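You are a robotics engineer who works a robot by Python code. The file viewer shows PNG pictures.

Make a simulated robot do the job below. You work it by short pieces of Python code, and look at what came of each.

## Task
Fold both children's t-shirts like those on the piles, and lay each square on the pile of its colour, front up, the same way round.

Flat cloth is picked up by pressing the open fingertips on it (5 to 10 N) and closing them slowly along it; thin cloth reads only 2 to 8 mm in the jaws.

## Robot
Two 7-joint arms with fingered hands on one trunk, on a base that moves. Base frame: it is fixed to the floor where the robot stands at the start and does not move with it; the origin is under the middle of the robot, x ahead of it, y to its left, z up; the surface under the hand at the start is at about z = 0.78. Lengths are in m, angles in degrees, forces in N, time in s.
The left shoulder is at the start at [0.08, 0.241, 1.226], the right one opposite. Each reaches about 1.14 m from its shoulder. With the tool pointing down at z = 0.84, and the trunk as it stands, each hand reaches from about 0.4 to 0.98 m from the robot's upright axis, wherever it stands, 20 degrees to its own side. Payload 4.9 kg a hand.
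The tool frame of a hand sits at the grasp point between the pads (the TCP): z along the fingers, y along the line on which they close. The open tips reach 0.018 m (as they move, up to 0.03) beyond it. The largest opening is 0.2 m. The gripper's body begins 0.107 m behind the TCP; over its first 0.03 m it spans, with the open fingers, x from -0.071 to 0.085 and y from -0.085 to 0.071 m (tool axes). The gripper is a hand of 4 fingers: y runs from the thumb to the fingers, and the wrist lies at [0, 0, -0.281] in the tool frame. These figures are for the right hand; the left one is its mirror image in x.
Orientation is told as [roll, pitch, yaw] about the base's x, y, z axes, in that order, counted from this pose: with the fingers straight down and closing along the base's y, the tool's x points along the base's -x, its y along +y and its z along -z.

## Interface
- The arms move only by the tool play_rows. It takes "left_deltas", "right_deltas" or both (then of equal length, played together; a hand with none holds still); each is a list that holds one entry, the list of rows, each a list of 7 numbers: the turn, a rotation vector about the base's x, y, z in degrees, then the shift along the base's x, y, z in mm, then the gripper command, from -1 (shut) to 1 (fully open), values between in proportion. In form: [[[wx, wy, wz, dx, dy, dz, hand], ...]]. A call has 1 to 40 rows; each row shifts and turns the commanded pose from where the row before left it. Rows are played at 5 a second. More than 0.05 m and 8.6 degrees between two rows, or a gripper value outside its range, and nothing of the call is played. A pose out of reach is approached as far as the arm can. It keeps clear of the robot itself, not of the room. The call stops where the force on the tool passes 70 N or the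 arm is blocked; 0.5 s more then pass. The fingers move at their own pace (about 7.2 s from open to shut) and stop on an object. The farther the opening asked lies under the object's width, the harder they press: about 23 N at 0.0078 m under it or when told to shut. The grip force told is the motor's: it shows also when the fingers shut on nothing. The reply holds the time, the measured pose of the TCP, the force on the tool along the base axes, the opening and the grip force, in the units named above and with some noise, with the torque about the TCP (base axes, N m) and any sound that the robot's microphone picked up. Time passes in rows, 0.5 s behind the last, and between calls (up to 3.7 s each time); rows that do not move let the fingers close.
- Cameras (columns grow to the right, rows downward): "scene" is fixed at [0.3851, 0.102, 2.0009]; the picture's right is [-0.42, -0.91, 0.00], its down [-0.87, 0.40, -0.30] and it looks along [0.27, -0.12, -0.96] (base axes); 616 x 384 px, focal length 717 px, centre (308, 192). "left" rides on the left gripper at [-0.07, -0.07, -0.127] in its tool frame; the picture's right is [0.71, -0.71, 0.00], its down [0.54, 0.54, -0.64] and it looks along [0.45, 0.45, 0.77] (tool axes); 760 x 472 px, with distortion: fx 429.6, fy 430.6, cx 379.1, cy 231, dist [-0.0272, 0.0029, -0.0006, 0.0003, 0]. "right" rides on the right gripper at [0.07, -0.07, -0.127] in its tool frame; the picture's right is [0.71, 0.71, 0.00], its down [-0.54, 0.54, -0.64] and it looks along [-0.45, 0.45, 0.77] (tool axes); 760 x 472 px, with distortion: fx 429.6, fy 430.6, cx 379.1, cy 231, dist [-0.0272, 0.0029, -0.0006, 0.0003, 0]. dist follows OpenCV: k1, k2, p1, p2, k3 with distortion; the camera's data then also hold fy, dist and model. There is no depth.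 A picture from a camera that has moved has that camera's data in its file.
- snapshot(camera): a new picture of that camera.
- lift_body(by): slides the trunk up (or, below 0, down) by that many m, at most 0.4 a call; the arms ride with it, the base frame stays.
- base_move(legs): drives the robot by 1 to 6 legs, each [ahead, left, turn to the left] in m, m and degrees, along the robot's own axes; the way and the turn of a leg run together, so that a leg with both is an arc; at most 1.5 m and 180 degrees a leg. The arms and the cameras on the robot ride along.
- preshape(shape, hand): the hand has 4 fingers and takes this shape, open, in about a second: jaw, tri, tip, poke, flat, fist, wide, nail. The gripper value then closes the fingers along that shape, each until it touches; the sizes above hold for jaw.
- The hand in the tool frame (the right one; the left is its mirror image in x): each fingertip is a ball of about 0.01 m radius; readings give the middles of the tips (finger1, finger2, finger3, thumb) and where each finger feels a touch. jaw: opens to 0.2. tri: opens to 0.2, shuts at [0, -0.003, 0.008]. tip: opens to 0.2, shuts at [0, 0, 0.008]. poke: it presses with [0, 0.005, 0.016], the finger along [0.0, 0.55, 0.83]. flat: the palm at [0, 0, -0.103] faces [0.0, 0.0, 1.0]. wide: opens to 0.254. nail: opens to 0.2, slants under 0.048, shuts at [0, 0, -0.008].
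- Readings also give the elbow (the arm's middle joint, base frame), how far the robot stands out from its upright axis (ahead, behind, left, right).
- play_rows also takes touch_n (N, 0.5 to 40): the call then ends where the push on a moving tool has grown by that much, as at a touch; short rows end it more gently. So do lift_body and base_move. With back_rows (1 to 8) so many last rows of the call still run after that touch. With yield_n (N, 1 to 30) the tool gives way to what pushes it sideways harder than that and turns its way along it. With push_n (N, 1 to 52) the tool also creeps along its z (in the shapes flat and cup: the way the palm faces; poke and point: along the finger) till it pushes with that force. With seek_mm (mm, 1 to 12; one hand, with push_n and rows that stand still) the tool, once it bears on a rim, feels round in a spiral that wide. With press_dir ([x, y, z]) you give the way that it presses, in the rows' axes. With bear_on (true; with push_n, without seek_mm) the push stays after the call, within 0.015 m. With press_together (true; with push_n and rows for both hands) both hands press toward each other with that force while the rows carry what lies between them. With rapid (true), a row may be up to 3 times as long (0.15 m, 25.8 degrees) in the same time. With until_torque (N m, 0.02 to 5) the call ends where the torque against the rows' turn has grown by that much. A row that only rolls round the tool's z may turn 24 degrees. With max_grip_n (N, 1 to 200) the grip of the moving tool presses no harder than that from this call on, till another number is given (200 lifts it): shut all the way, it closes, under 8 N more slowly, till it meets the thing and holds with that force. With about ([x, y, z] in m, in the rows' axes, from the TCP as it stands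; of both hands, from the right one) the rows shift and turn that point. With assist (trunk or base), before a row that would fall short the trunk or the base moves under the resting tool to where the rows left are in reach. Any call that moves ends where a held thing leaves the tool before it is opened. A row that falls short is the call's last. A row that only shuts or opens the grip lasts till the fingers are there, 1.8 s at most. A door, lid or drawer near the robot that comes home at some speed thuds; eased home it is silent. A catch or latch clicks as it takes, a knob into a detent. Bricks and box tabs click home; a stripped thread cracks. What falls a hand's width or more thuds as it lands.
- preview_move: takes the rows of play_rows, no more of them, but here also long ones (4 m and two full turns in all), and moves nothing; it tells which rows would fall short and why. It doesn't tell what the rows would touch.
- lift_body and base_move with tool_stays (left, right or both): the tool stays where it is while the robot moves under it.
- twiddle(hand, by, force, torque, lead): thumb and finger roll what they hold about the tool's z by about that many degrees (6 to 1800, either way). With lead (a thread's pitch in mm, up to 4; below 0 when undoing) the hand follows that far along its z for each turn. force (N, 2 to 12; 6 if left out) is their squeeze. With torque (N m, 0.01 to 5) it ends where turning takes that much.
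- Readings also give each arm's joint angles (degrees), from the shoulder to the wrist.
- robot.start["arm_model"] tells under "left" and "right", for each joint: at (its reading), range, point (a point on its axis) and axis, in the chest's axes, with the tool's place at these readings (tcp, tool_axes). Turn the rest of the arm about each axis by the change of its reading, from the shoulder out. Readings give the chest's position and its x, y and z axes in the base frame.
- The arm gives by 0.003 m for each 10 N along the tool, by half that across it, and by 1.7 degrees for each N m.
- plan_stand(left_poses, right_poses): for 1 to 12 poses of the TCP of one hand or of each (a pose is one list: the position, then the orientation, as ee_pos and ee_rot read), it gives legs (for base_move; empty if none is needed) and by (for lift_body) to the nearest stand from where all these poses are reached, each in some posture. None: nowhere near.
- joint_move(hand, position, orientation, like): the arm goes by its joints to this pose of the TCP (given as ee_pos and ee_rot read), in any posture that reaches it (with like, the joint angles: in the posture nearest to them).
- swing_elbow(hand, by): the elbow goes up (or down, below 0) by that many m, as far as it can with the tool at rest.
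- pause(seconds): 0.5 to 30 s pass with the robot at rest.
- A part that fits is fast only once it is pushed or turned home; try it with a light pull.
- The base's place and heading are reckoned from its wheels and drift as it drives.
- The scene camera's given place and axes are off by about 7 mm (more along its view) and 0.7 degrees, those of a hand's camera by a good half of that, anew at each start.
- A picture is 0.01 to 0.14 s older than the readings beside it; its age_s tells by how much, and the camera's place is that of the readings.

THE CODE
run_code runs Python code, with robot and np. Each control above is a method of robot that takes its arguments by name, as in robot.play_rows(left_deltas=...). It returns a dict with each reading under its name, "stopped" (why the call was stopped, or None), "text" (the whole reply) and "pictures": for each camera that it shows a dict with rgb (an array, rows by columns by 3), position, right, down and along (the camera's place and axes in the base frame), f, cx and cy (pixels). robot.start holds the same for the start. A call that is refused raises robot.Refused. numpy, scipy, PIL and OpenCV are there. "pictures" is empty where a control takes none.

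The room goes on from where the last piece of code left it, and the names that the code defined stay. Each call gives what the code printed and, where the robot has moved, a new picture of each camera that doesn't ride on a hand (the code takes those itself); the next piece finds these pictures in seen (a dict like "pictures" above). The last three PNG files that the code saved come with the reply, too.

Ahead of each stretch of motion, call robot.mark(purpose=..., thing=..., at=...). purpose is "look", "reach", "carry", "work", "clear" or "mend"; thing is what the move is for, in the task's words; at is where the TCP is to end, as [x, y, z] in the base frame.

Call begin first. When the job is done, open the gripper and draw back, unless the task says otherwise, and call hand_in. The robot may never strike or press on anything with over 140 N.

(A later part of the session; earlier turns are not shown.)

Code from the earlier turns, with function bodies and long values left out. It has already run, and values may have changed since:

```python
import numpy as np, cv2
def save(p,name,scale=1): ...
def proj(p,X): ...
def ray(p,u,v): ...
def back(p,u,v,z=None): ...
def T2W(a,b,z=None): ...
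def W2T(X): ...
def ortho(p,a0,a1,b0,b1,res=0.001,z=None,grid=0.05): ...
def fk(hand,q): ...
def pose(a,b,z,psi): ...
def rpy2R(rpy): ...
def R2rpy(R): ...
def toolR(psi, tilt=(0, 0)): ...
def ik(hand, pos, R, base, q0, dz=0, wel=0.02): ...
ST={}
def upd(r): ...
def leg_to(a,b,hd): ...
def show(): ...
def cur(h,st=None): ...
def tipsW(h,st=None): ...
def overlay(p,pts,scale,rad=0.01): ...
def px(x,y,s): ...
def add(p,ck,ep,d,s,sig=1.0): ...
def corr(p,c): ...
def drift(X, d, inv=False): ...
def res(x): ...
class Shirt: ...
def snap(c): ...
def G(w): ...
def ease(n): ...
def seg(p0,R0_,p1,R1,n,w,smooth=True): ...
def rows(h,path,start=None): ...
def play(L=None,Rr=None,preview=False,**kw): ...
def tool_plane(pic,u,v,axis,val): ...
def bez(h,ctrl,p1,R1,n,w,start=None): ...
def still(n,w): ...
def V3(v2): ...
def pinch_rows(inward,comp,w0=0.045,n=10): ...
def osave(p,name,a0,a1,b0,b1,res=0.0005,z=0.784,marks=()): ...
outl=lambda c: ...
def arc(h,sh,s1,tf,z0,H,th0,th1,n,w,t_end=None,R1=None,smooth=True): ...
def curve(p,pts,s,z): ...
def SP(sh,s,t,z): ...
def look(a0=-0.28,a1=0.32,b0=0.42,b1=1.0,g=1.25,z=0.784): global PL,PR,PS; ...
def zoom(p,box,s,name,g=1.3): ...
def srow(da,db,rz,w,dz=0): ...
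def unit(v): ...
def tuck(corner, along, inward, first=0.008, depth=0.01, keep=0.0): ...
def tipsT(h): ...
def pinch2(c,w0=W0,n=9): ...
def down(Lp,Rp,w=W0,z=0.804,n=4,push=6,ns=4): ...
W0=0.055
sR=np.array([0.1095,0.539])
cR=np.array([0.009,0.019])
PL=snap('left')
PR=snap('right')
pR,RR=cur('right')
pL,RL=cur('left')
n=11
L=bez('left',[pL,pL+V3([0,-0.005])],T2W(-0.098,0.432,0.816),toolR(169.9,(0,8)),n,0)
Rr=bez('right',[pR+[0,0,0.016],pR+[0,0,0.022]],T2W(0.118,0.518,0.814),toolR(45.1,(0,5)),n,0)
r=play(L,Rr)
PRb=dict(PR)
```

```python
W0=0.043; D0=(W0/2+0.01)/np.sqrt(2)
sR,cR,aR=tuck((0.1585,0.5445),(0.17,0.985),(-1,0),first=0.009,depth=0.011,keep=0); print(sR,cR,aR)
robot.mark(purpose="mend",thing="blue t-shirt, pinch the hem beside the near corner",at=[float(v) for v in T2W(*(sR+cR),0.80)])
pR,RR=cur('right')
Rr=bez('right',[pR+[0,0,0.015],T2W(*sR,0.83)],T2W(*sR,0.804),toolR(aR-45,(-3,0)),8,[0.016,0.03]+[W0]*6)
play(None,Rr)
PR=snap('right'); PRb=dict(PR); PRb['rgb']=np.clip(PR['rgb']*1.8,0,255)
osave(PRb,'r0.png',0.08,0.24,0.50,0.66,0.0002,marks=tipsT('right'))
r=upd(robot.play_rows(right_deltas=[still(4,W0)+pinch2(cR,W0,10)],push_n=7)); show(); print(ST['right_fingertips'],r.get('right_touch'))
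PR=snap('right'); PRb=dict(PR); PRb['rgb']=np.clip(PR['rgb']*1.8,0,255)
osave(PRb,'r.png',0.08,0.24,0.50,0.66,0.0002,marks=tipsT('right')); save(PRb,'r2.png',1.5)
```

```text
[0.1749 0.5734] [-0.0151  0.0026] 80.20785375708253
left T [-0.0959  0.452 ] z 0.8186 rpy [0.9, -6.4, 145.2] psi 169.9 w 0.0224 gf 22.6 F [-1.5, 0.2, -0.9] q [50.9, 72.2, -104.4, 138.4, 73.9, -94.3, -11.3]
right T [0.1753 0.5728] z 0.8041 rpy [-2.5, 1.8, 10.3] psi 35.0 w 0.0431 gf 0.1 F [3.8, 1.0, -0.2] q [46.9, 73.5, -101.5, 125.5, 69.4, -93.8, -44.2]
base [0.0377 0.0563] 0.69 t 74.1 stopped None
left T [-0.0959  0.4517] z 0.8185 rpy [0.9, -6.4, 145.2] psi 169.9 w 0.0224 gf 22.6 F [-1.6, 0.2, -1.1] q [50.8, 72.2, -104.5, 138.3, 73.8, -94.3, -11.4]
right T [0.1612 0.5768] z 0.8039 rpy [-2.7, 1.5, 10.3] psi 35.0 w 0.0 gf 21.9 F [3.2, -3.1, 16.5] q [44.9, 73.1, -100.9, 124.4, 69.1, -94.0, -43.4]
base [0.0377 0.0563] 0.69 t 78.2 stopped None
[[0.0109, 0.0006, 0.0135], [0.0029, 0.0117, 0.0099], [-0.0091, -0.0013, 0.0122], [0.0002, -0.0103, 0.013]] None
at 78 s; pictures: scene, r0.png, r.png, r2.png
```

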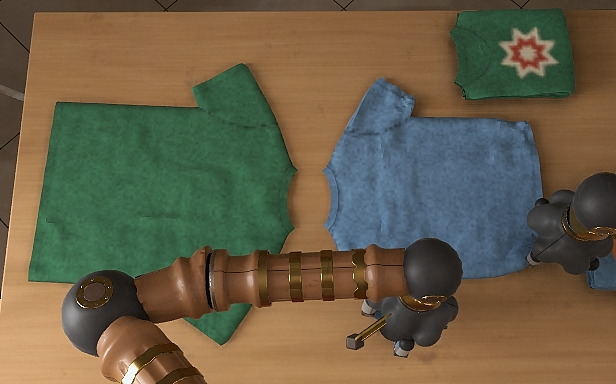

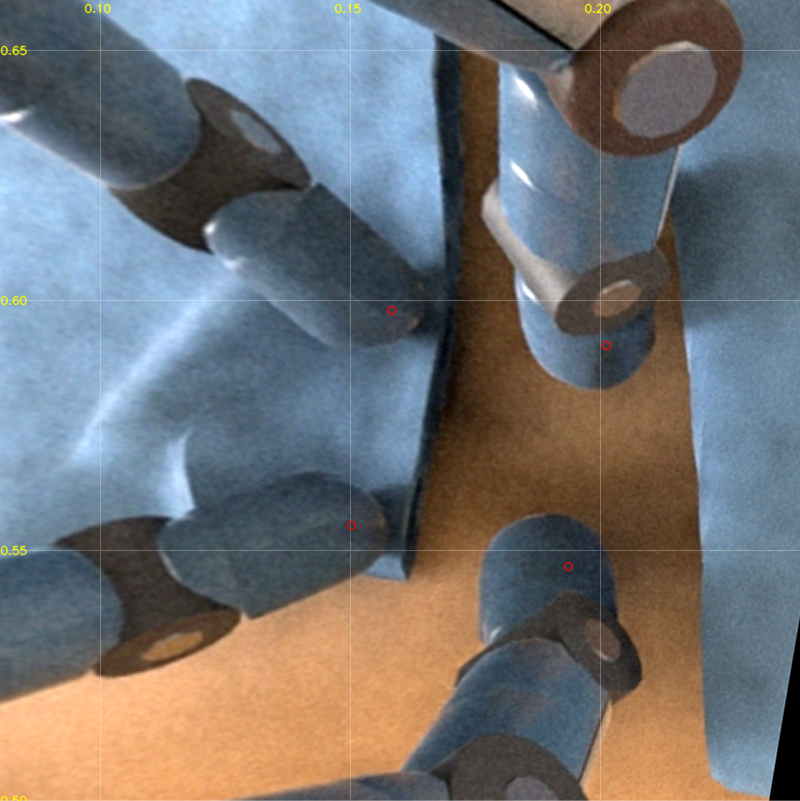

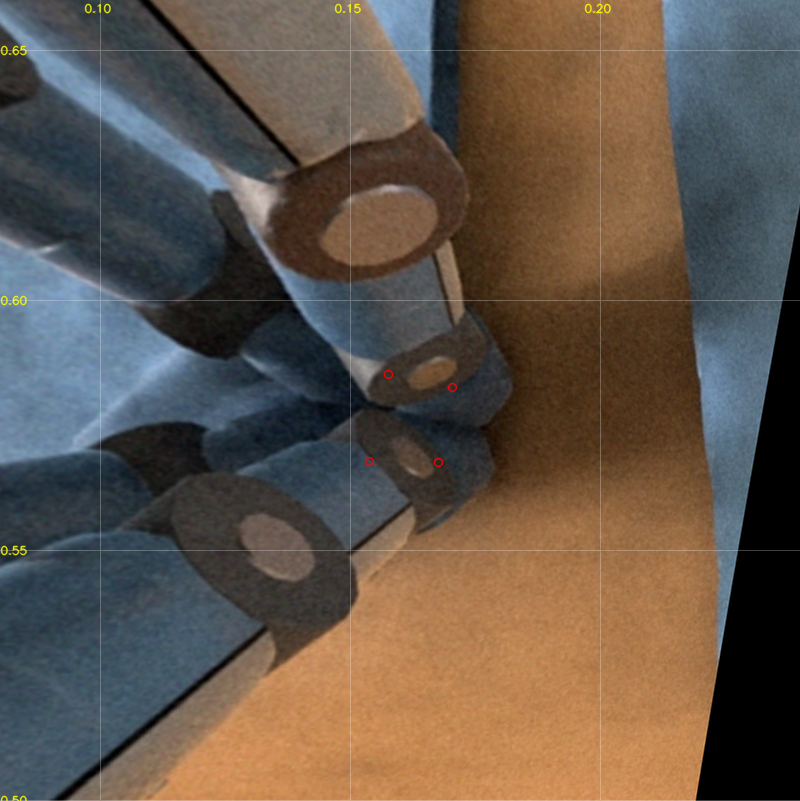

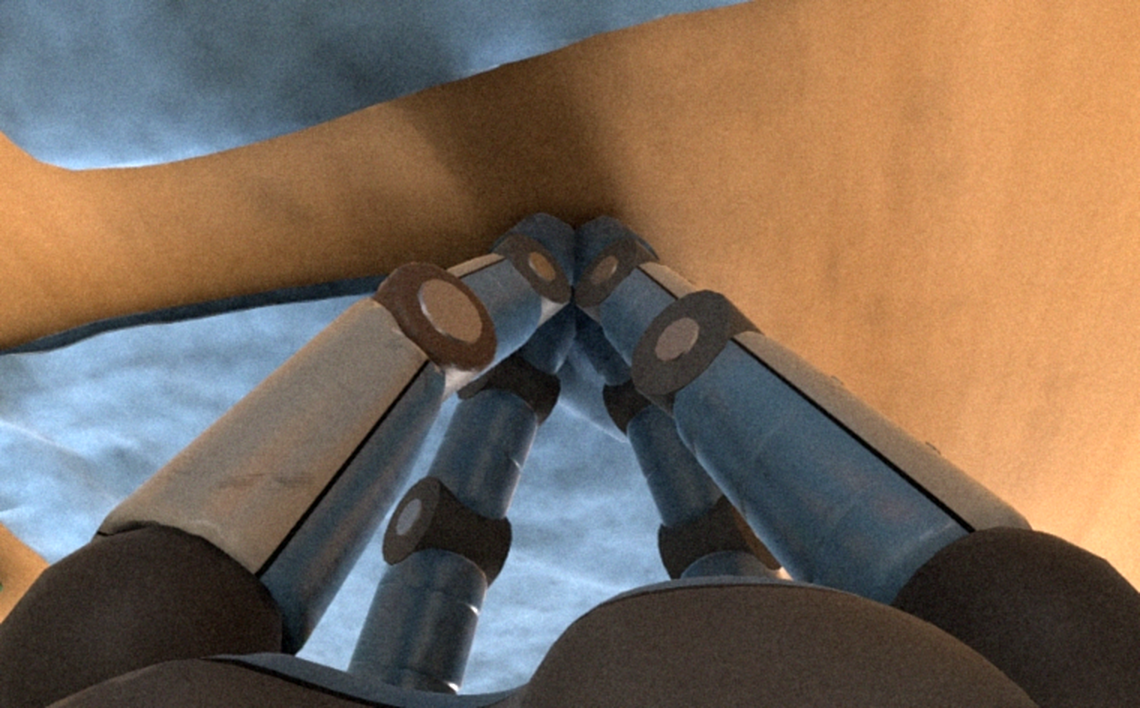

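```python
pR,RR=cur('right')
r=play(None,seg(pR,RR,T2W(0.161,0.574,0.828),RR,5,0)); print(ST['right_fingertips'])
look(b0=0.36,b1=0.94,g=1.5)
```

```text
left T [-0.0958  0.4519] z 0.8188 rpy [0.9, -6.4, 145.2] psi 169.9 w 0.0224 gf 23.2 F [-2.0, 0.3, -0.4] q [50.8, 72.2, -104.4, 138.4, 73.9, -94.3, -11.3]
right T [0.1615 0.5727] z 0.8218 rpy [-2.6, 1.8, 10.3] psi 35.0 w 0.0 gf 5.6 F [2.0, 0.0, -1.4] q [44.9, 74.0, -99.1, 125.8, 71.1, -95.4, -42.6]
base [0.0377 0.0563] 0.69 t 80.0 stopped None
[[0.0103, 0.0001, 0.0128], [-0.0006, 0.0092, 0.01], [-0.0099, 0.0, 0.0108], [-0.0006, -0.0108, 0.011]]
at 80 s; pictures: scene, l.png, r.png, o1.png
```

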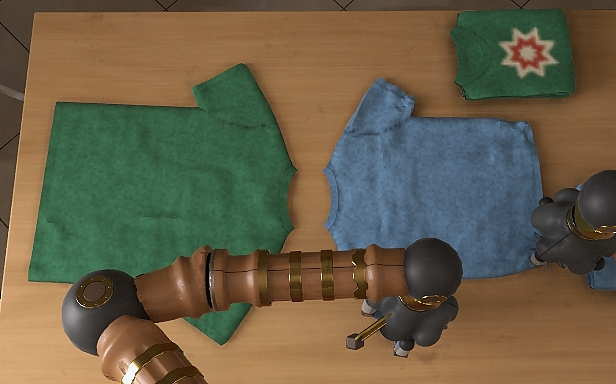

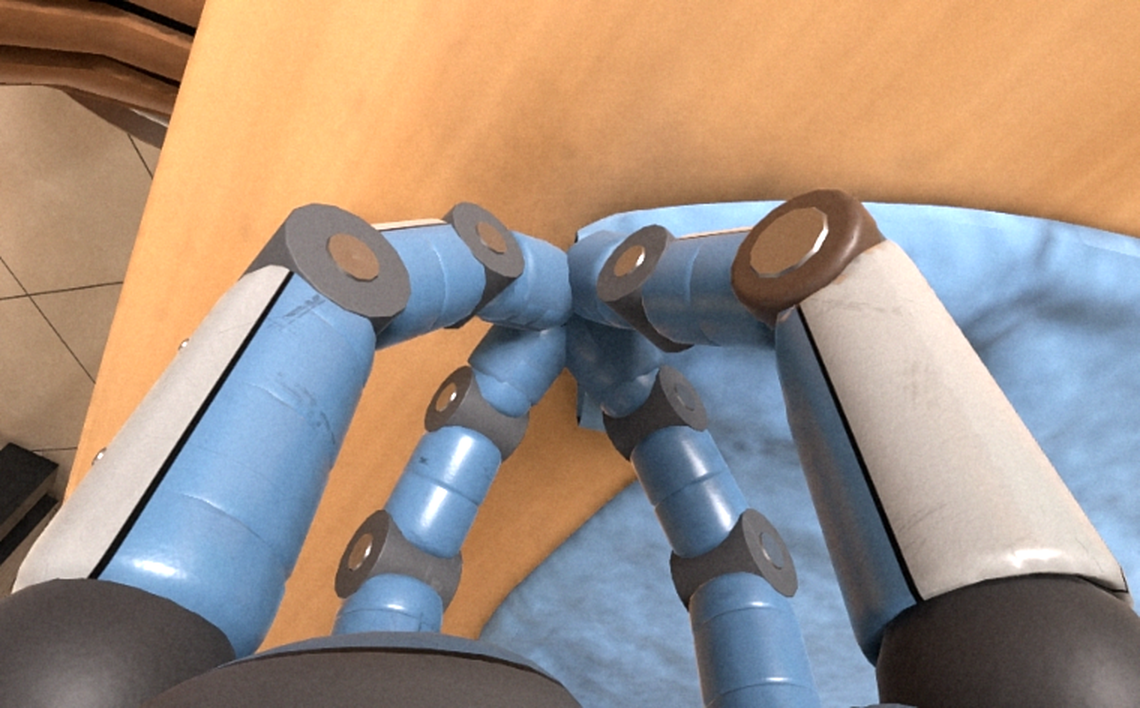

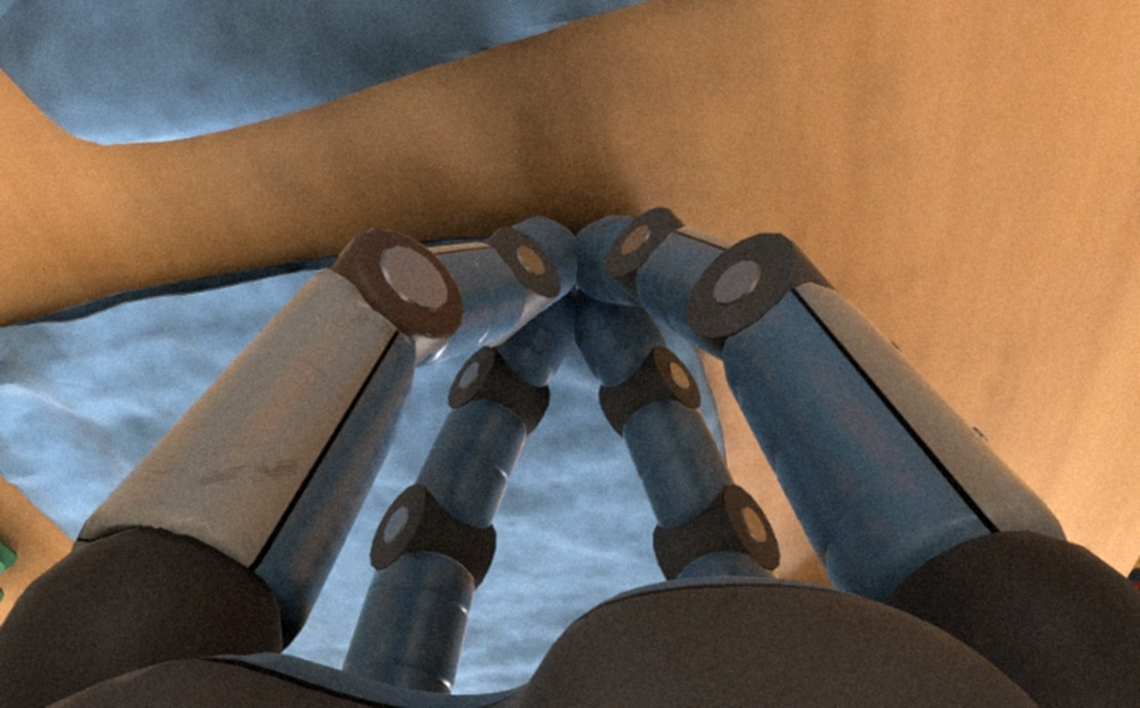

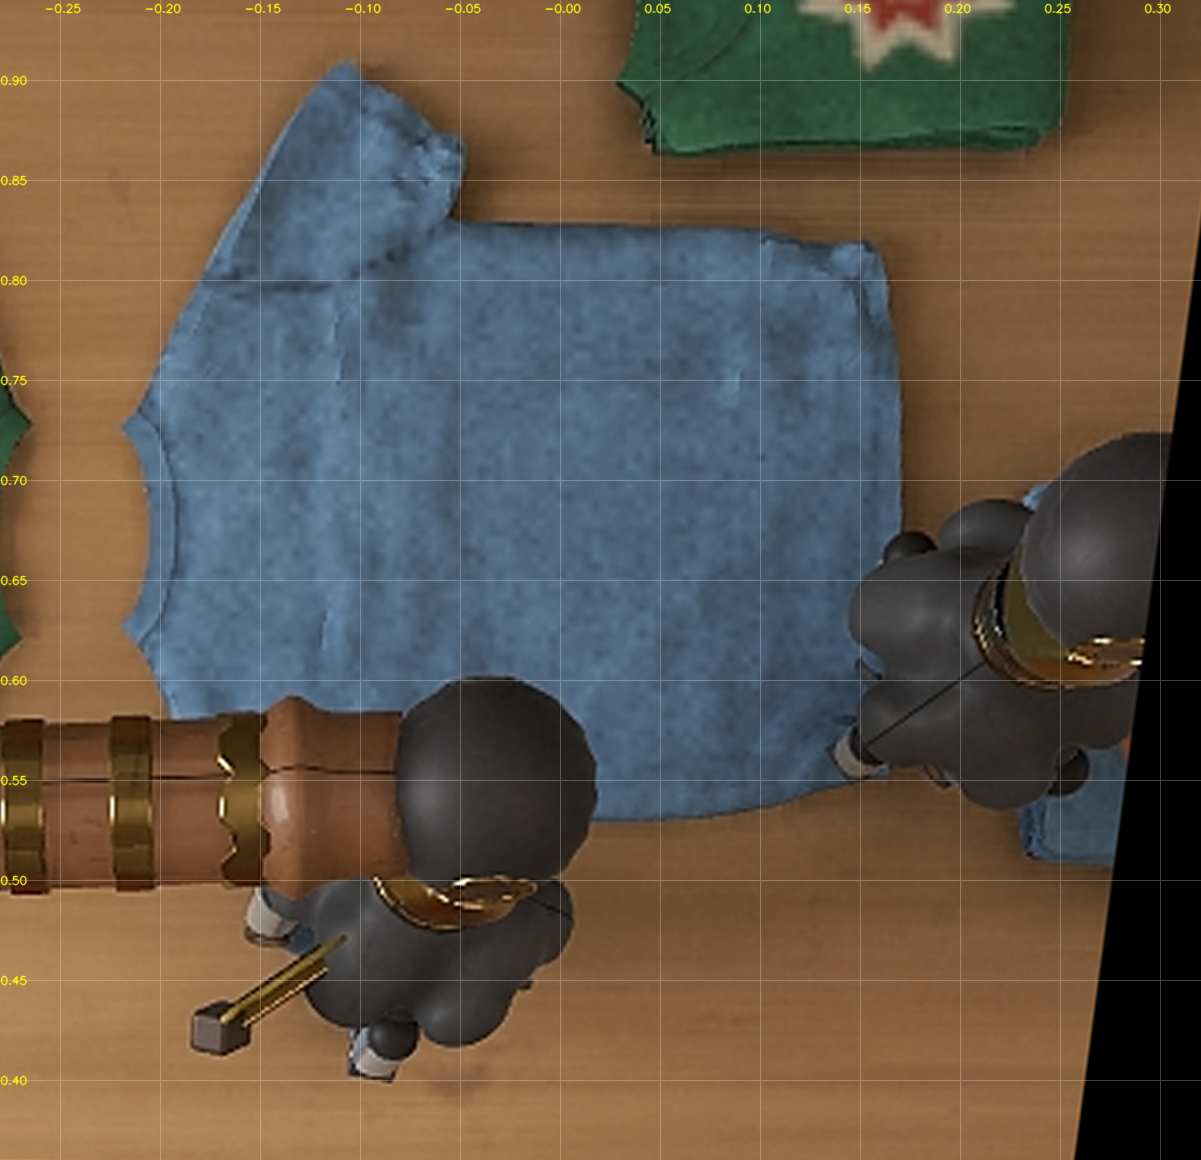

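```python
pR,RR=cur('right'); pL,RL=cur('left'); n=7
robot.mark(purpose="work",thing="blue t-shirt, draw it clear of the green pile",at=[float(v) for v in T2W(0.161,0.54,0.82)])
L=seg(pL,RL,T2W(-0.098,0.432,0.817),toolR(169.9,(0,8)),n,0)
Rr=seg(pR,RR,T2W(0.161,0.54,0.821),RR,n,0)
r=play(L,Rr); print(ST['right_fingertips']); look(b0=0.36,b1=0.94,g=1.5)
```

```text
left T [-0.0978  0.4317] z 0.8164 rpy [1.6, -8.0, 145.1] psi 169.8 w 0.0224 gf 22.7 F [-0.8, -2.4, -0.7] q [52.0, 71.5, -105.5, 140.0, 74.4, -94.4, -10.5]
right T [0.1599 0.5405] z 0.8208 rpy [-2.5, 1.8, 10.3] psi 35.0 w 0.0 gf 2.9 F [2.4, 1.6, -0.6] q [45.8, 73.1, -100.5, 130.3, 70.0, -96.4, -38.9]
base [0.0377 0.0563] 0.69 t 82.2 stopped None
[[0.0108, 0.0001, 0.0099], [-0.0001, 0.0107, 0.0091], [-0.0112, -0.0005, 0.009], [0.0004, -0.0111, 0.0096]]
at 82 s; pictures: scene, l.png, r.png, o1.png
```

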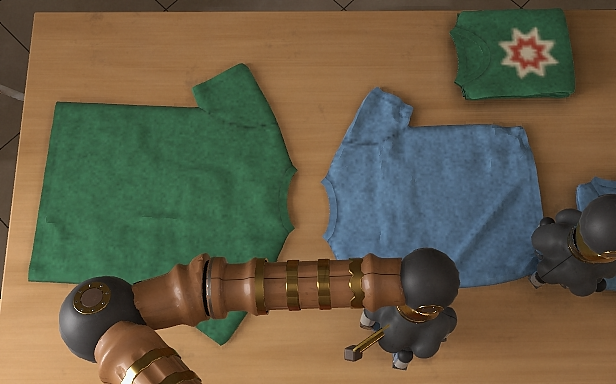

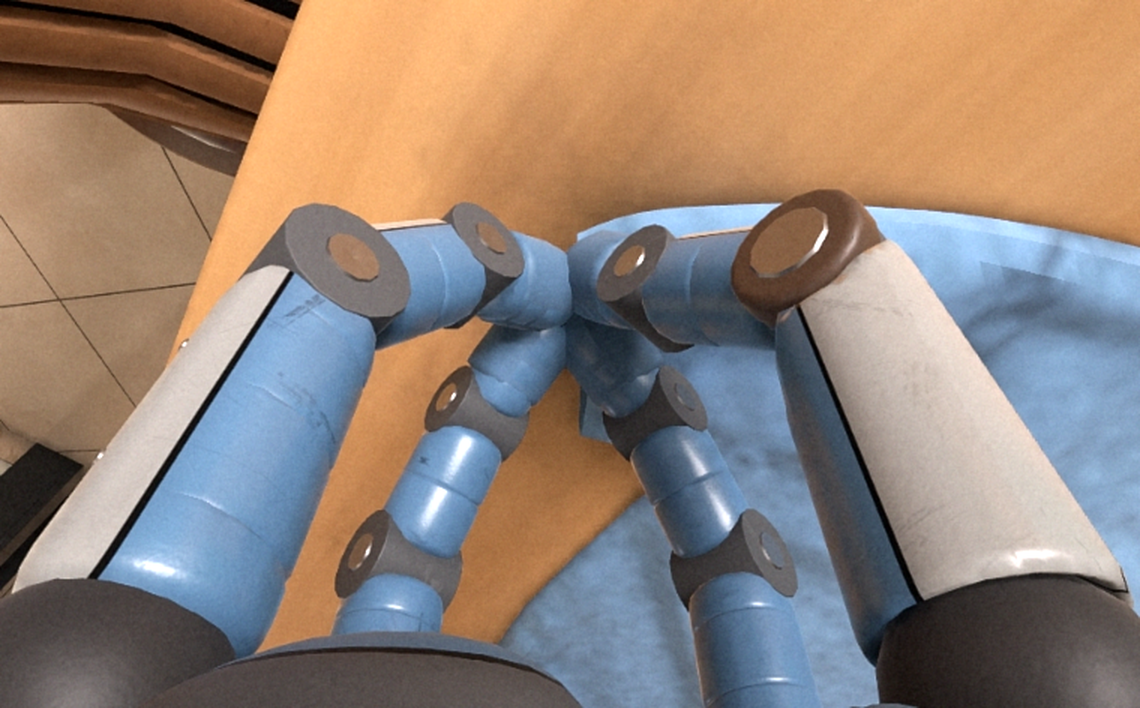

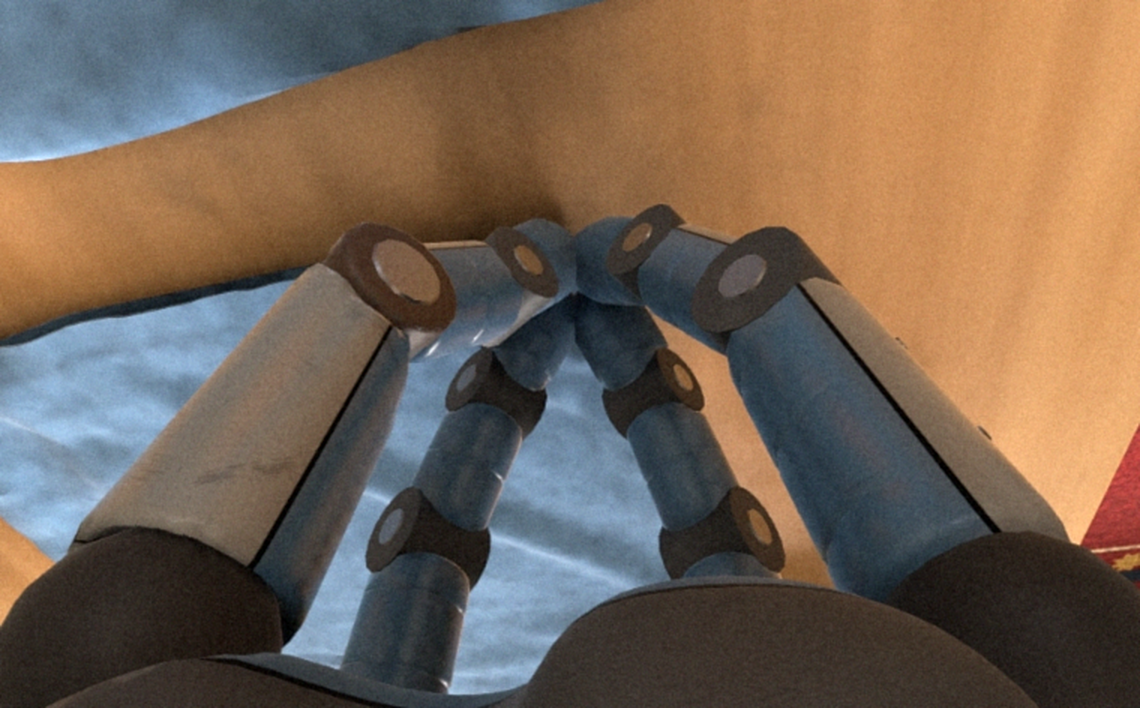

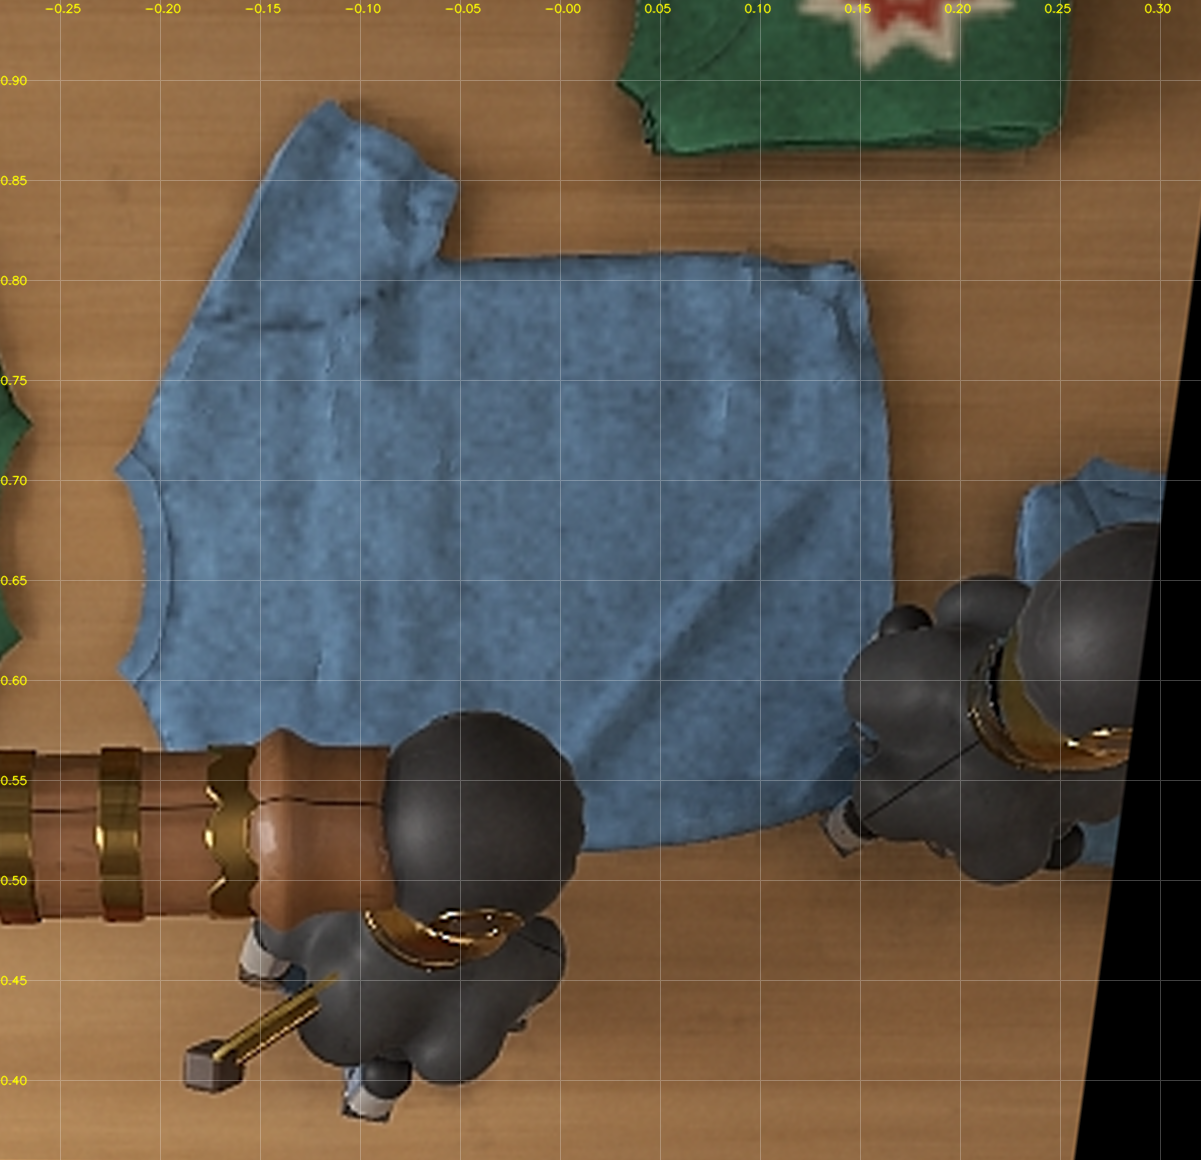

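```python
robot.mark(purpose="mend",thing="blue t-shirt, pinch the hem beside the near corner",at=[float(v) for v in T2W(0.16,0.56,0.80)])
pR,RR=cur('right')
Rr=bez('right',[pR+[0,0,0.015]],T2W(0.172,0.56,0.832),toolR(130,(-3,0)),16,[0.0,0.015,0.03]+[W0]*13)
play(None,Rr)
PR=snap('right'); PS=snap('scene'); PRb=dict(PR); PRb['rgb']=np.clip(PR['rgb']*1.8,0,255)
osave(PRb,'r0.png',0.06,0.24,0.47,0.65,0.0002,marks=tipsT('right')); save(PRb,'r2.png',1.5); print(tipsT('right'))
```

```text
Traceback (most recent call last):
  File "code38", line 5, in <module>
    play(None,Rr)
    ~~~~^^^^^^^^^
  File "code11", line 23, in play
    r=upd(robot.play_rows(**a,**kw)); show(); return r
          ~~~~~~~~~~~~~~~^^^^^^^^^^
Refused: row 9 steps farther than a row can; nothing moved
at 82 s; pictures: scene
```

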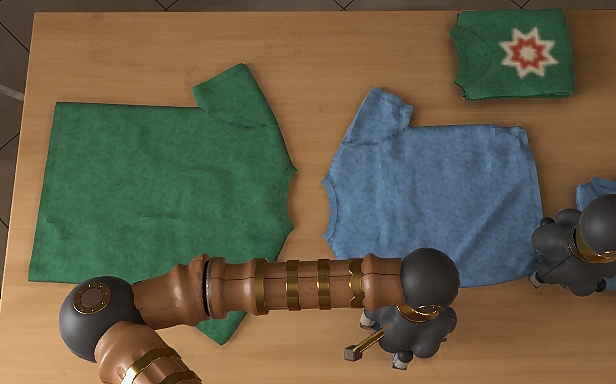

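```python
pR,RR=cur('right')
Rr=seg(pR,RR,T2W(0.170,0.56,0.834),toolR(130,(-3,0)),15,[0.0,0.015,0.03]+[W0]*12)
play(None,Rr)
PR=snap('right'); PS=snap('scene'); PRb=dict(PR); PRb['rgb']=np.clip(PR['rgb']*1.8,0,255)
osave(PRb,'r0.png',0.06,0.24,0.47,0.65,0.0002,marks=tipsT('right')); save(PRb,'r2.png',1.5); print(tipsT('right'))
```

```text
left T [-0.0978  0.432 ] z 0.8165 rpy [1.6, -8.0, 145.1] psi 169.8 w 0.0224 gf 22.4 F [-0.8, -2.5, -0.9] q [52.0, 71.5, -105.6, 140.0, 74.4, -94.4, -10.5]
right T [0.1709 0.56  ] z 0.8343 rpy [1.7, 2.2, 105.5] psi 130.2 w 0.0459 gf 0.1 F [3.2, 4.2, 0.3] q [44.7, 84.7, -104.1, 128.7, 76.5, -85.4, -133.9]
base [0.0377 0.0563] 0.69 t 85.6 stopped None
[array([0.1953, 0.5795]), array([0.1918, 0.5357]), array([0.1468, 0.5395]), array([0.151 , 0.5847])]
at 86 s; pictures: scene, r0.png, r2.png
```

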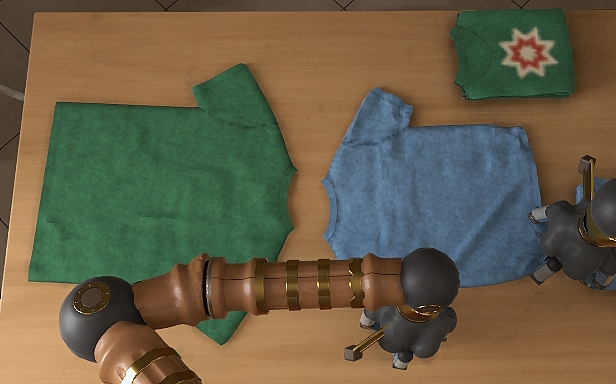

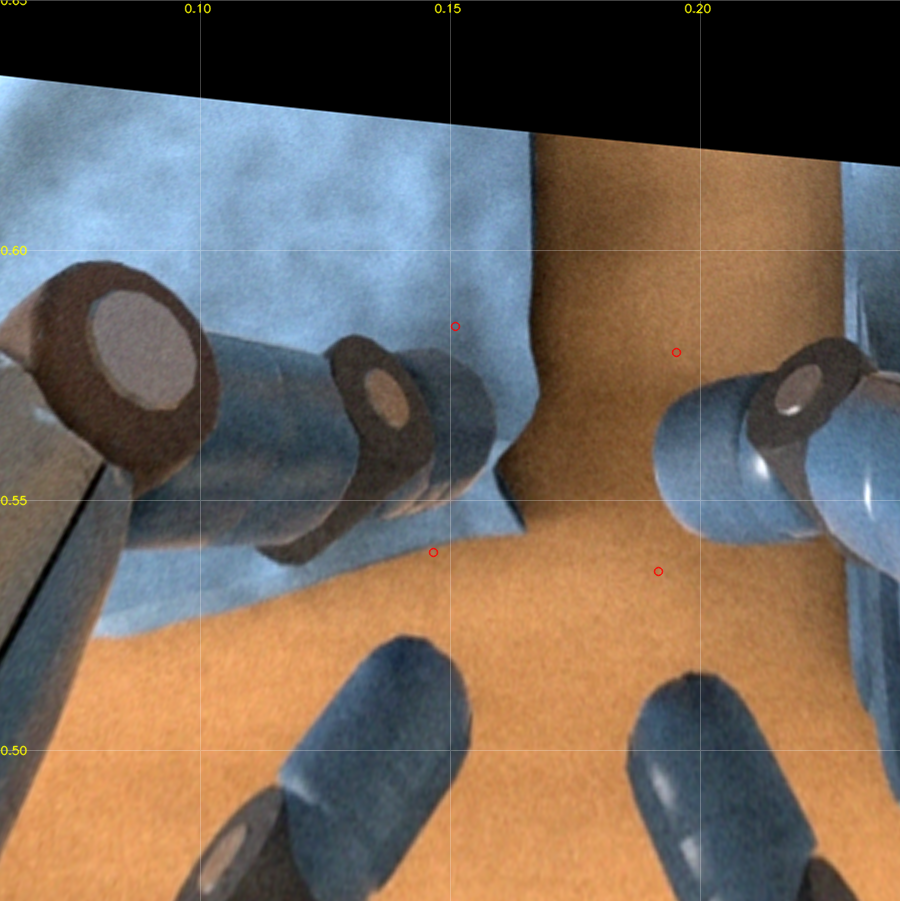

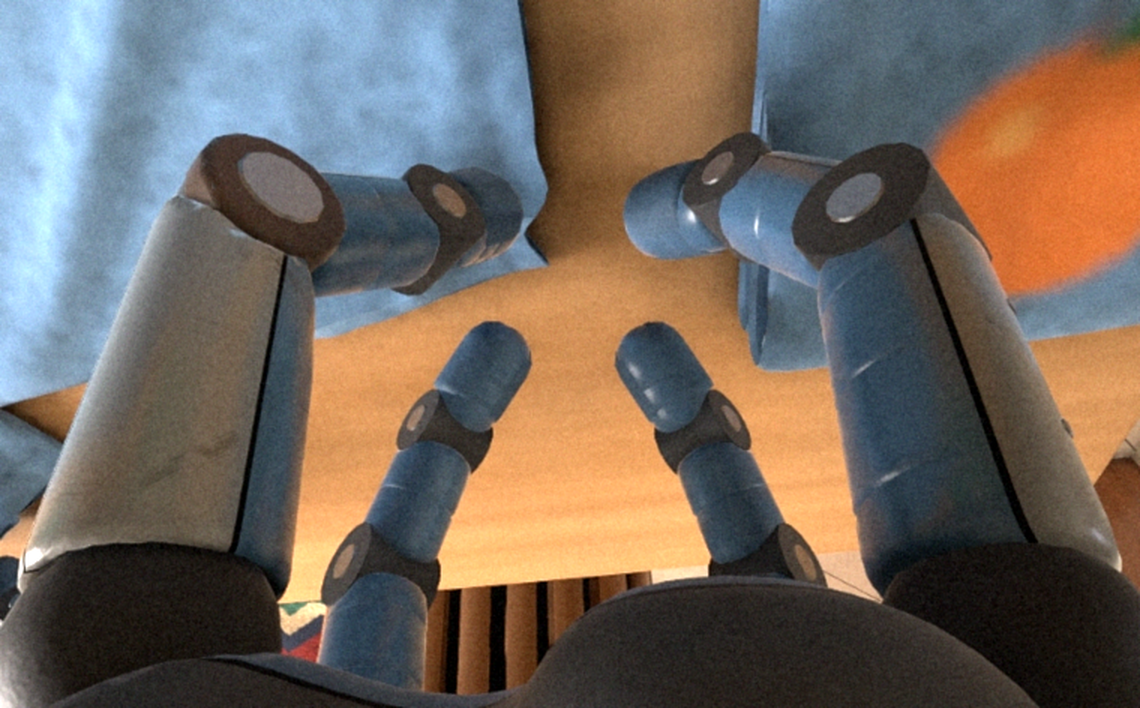

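```python
sR=np.array([0.175,0.570]); cR=np.array([-0.015,-0.006])
down(None,sR,w=W0,z=0.804,n=4)
r=upd(robot.play_rows(right_deltas=[still(4,W0)+pinch2(cR,W0,10)],push_n=7)); show(); print(ST['right_fingertips'],r.get('right_touch'))
PR=snap('right'); PRb=dict(PR); PRb['rgb']=np.clip(PR['rgb']*1.8,0,255)
osave(PRb,'r0.png',0.06,0.24,0.47,0.65,0.0002,marks=tipsT('right')); save(PRb,'r2.png',1.5)
```

```text
left T [-0.0979  0.4319] z 0.8164 rpy [1.6, -7.9, 145.1] psi 169.8 w 0.0224 gf 23.2 F [-0.8, -2.5, -0.9] q [52.0, 71.5, -105.6, 140.0, 74.3, -94.3, -10.6]
right T [0.1742 0.5698] z 0.8034 rpy [1.8, 2.2, 105.5] psi 130.2 w 0.0459 gf 6.8 F [2.1, 0.7, 1.6] q [44.5, 83.3, -107.3, 126.0, 73.7, -83.2, -135.6]
base [0.0377 0.0563] 0.69 t 86.9 stopped None
left T [-0.0979  0.4319] z 0.8165 rpy [1.6, -7.9, 145.1] psi 169.8 w 0.0224 gf 23.0 F [-0.9, -2.5, -0.9] q [52.0, 71.5, -105.6, 140.0, 74.3, -94.3, -10.6]
right T [0.1742 0.5696] z 0.803 rpy [1.7, 2.1, 105.5] psi 130.2 w 0.0426 gf 0.0 F [2.5, 0.7, 1.0] q [44.6, 83.2, -107.3, 126.0, 73.6, -83.1, -135.6]
base [0.0377 0.0563] 0.69 t 87.8 stopped stopped in row 2 (right hand): the held thing left the tool; the commanded pose is now the measured one
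[[0.031, 0.0006, 0.0077], [-0.0001, 0.0296, 0.0079], [-0.0299, 0.0, 0.0083], [-0.0003, -0.0304, 0.008]] None
at 88 s; pictures: scene, r0.png, r2.png
```

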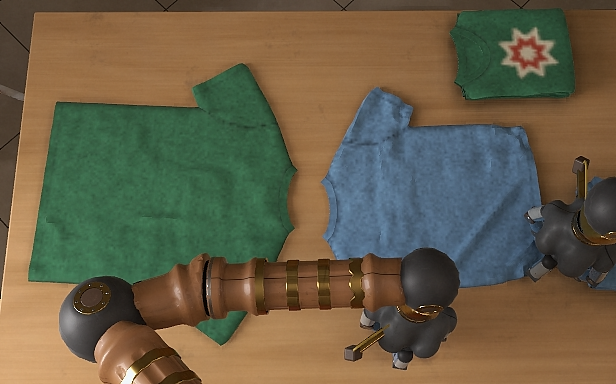

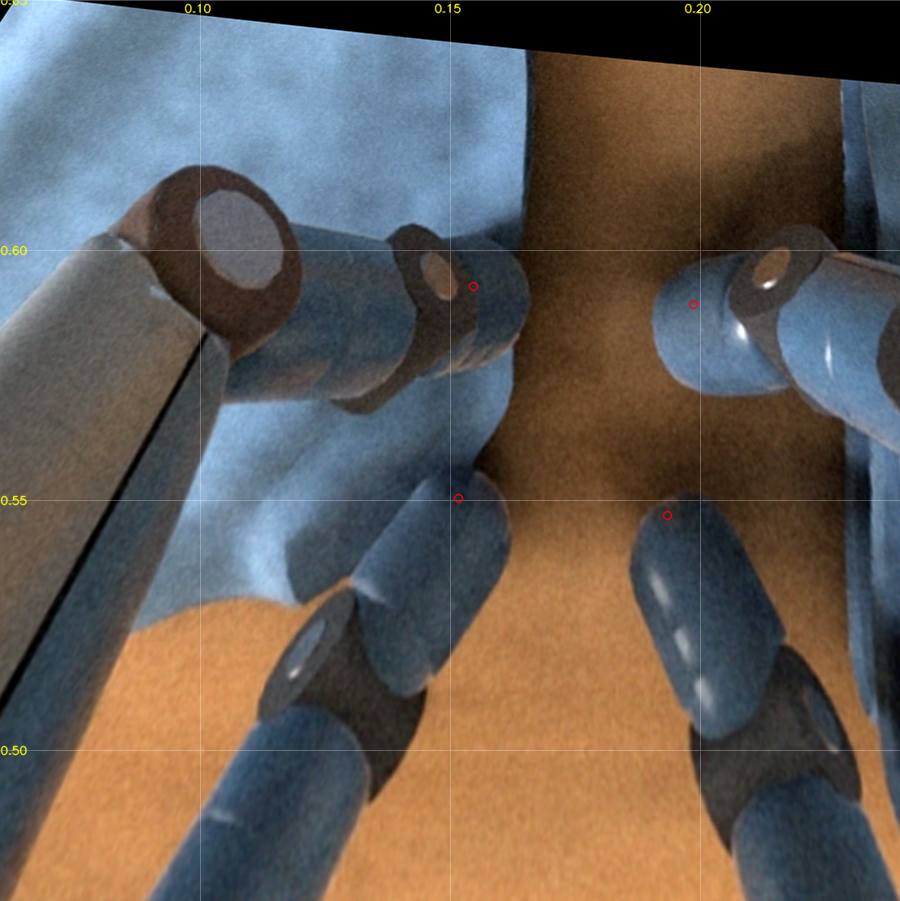

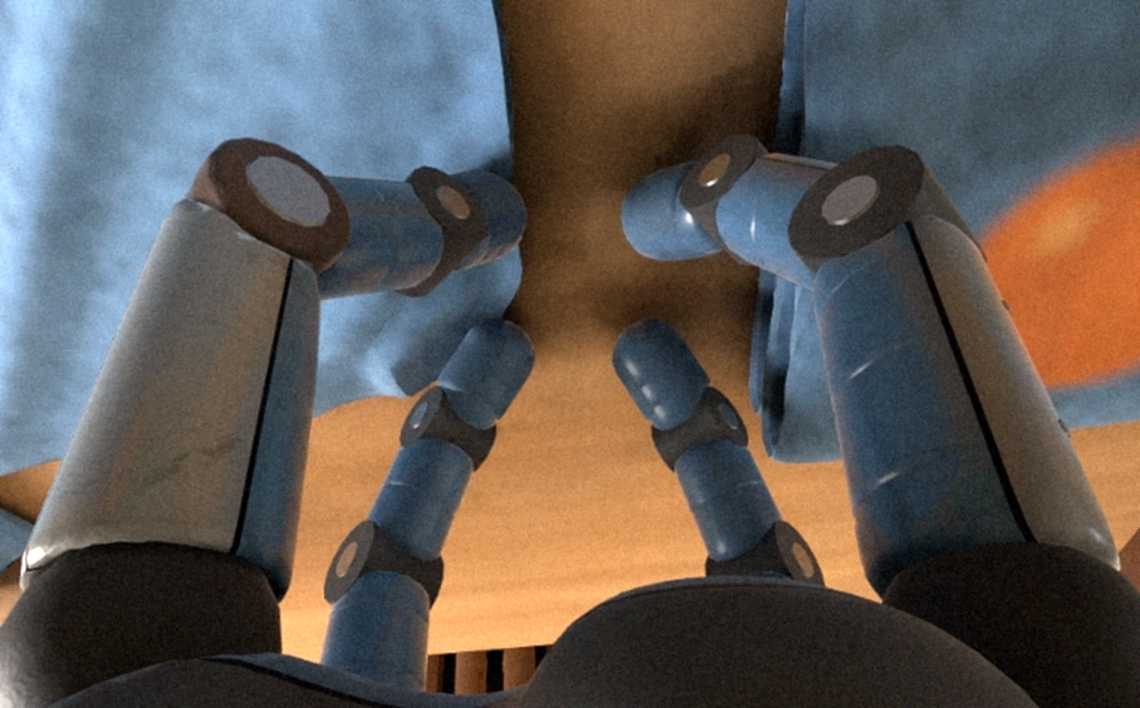

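```python
cR=np.array([-0.014,-0.006])
r=upd(robot.play_rows(right_deltas=[still(4,0.043)+pinch2(cR,0.043,8)],push_n=7)); show(); print(ST['right_fingertips'],r.get('right_touch'))
PR=snap('right'); PRb=dict(PR); PRb['rgb']=np.clip(PR['rgb']*1.8,0,255)
osave(PRb,'r0.png',0.06,0.24,0.47,0.65,0.0002,marks=tipsT('right')); save(PRb,'r2.png',1.5)
```

```text
left T [-0.0978  0.4318] z 0.8164 rpy [1.5, -7.9, 145.1] psi 169.8 w 0.0224 gf 23.4 F [-0.8, -2.5, -0.7] q [52.0, 71.5, -105.6, 140.0, 74.3, -94.3, -10.6]
right T [0.1615 0.5646] z 0.7946 rpy [1.5, 2.2, 105.5] psi 130.2 w 0.0263 gf 22.8 F [3.1, 0.1, 7.3] q [43.1, 82.1, -108.0, 125.9, 72.2, -83.2, -133.8]
base [0.0377 0.0563] 0.69 t 91.2 stopped None
[[0.0086, -0.0006, -0.0003], [0.0, 0.0111, 0.0017], [-0.0099, 0.0007, 0.0008], [0.0001, -0.0129, 0.0014]] None
at 91 s; pictures: scene, r0.png, r2.png
```

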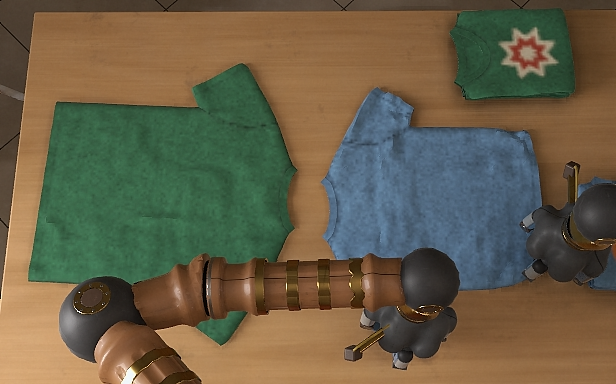

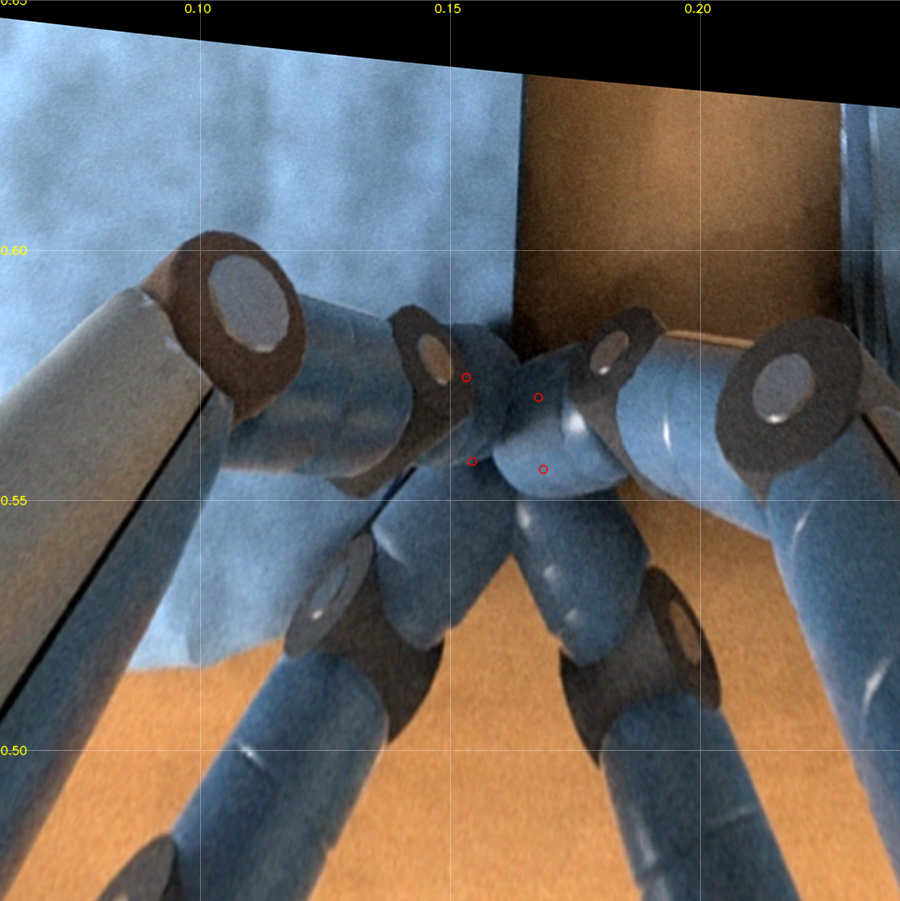

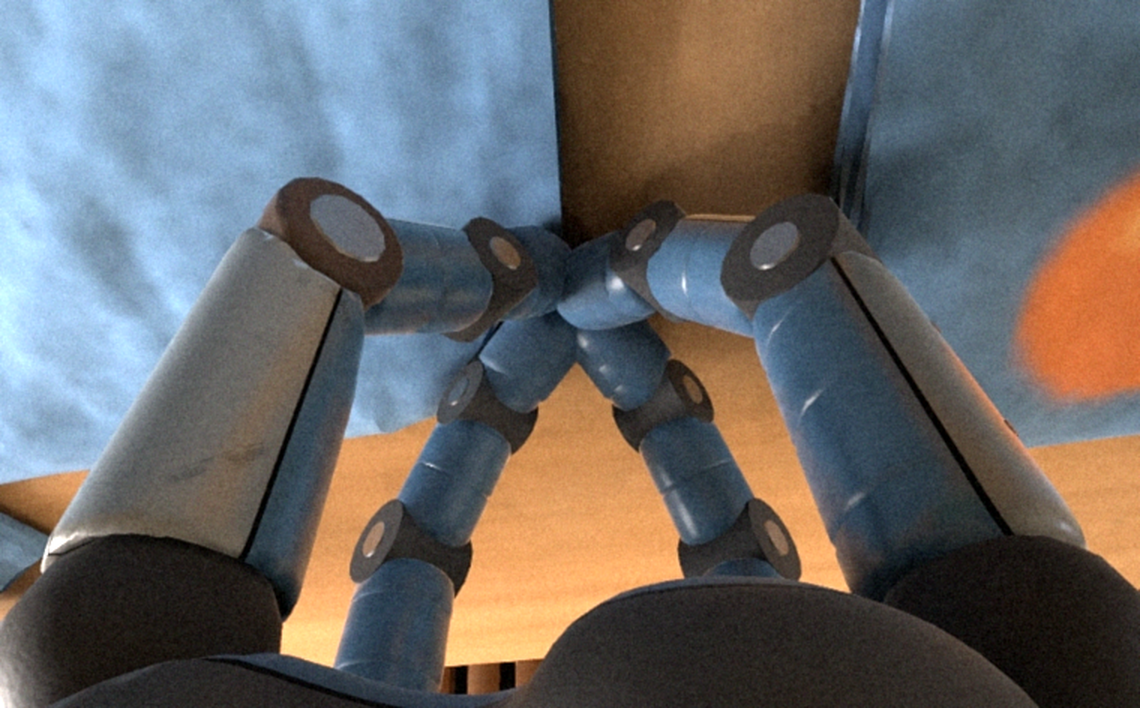

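```python
pR,RR=cur('right')
robot.mark(purpose="work",thing="blue t-shirt, lift the near hem corner",at=[float(v) for v in T2W(0.162,0.555,0.822)])
r=play(None,bez('right',[pR+[0,0,0.014]],T2W(0.162,0.555,0.822),RR,7,0)); print(ST['right_fingertips'])
look(b0=0.36,b1=0.94,g=1.5)
```

```text
left T [-0.0978  0.4318] z 0.8165 rpy [1.5, -8.0, 145.1] psi 169.8 w 0.0224 gf 22.8 F [-0.9, -2.6, -0.8] q [52.0, 71.5, -105.6, 140.0, 74.3, -94.3, -10.5]
right T [0.1616 0.5541] z 0.8194 rpy [1.7, 2.1, 105.5] psi 130.2 w 0.0232 gf 23.2 F [2.7, -1.0, 0.3] q [43.5, 83.6, -105.7, 128.5, 74.7, -84.8, -132.5]
base [0.0377 0.0563] 0.69 t 93.0 stopped None
[[0.0068, -0.0024, 0.0007], [-0.0003, 0.0096, 0.0021], [-0.0091, 0.0002, 0.0016], [-0.0001, -0.0142, 0.0034]]
at 93 s; pictures: scene, l.png, r.png, o1.png
```

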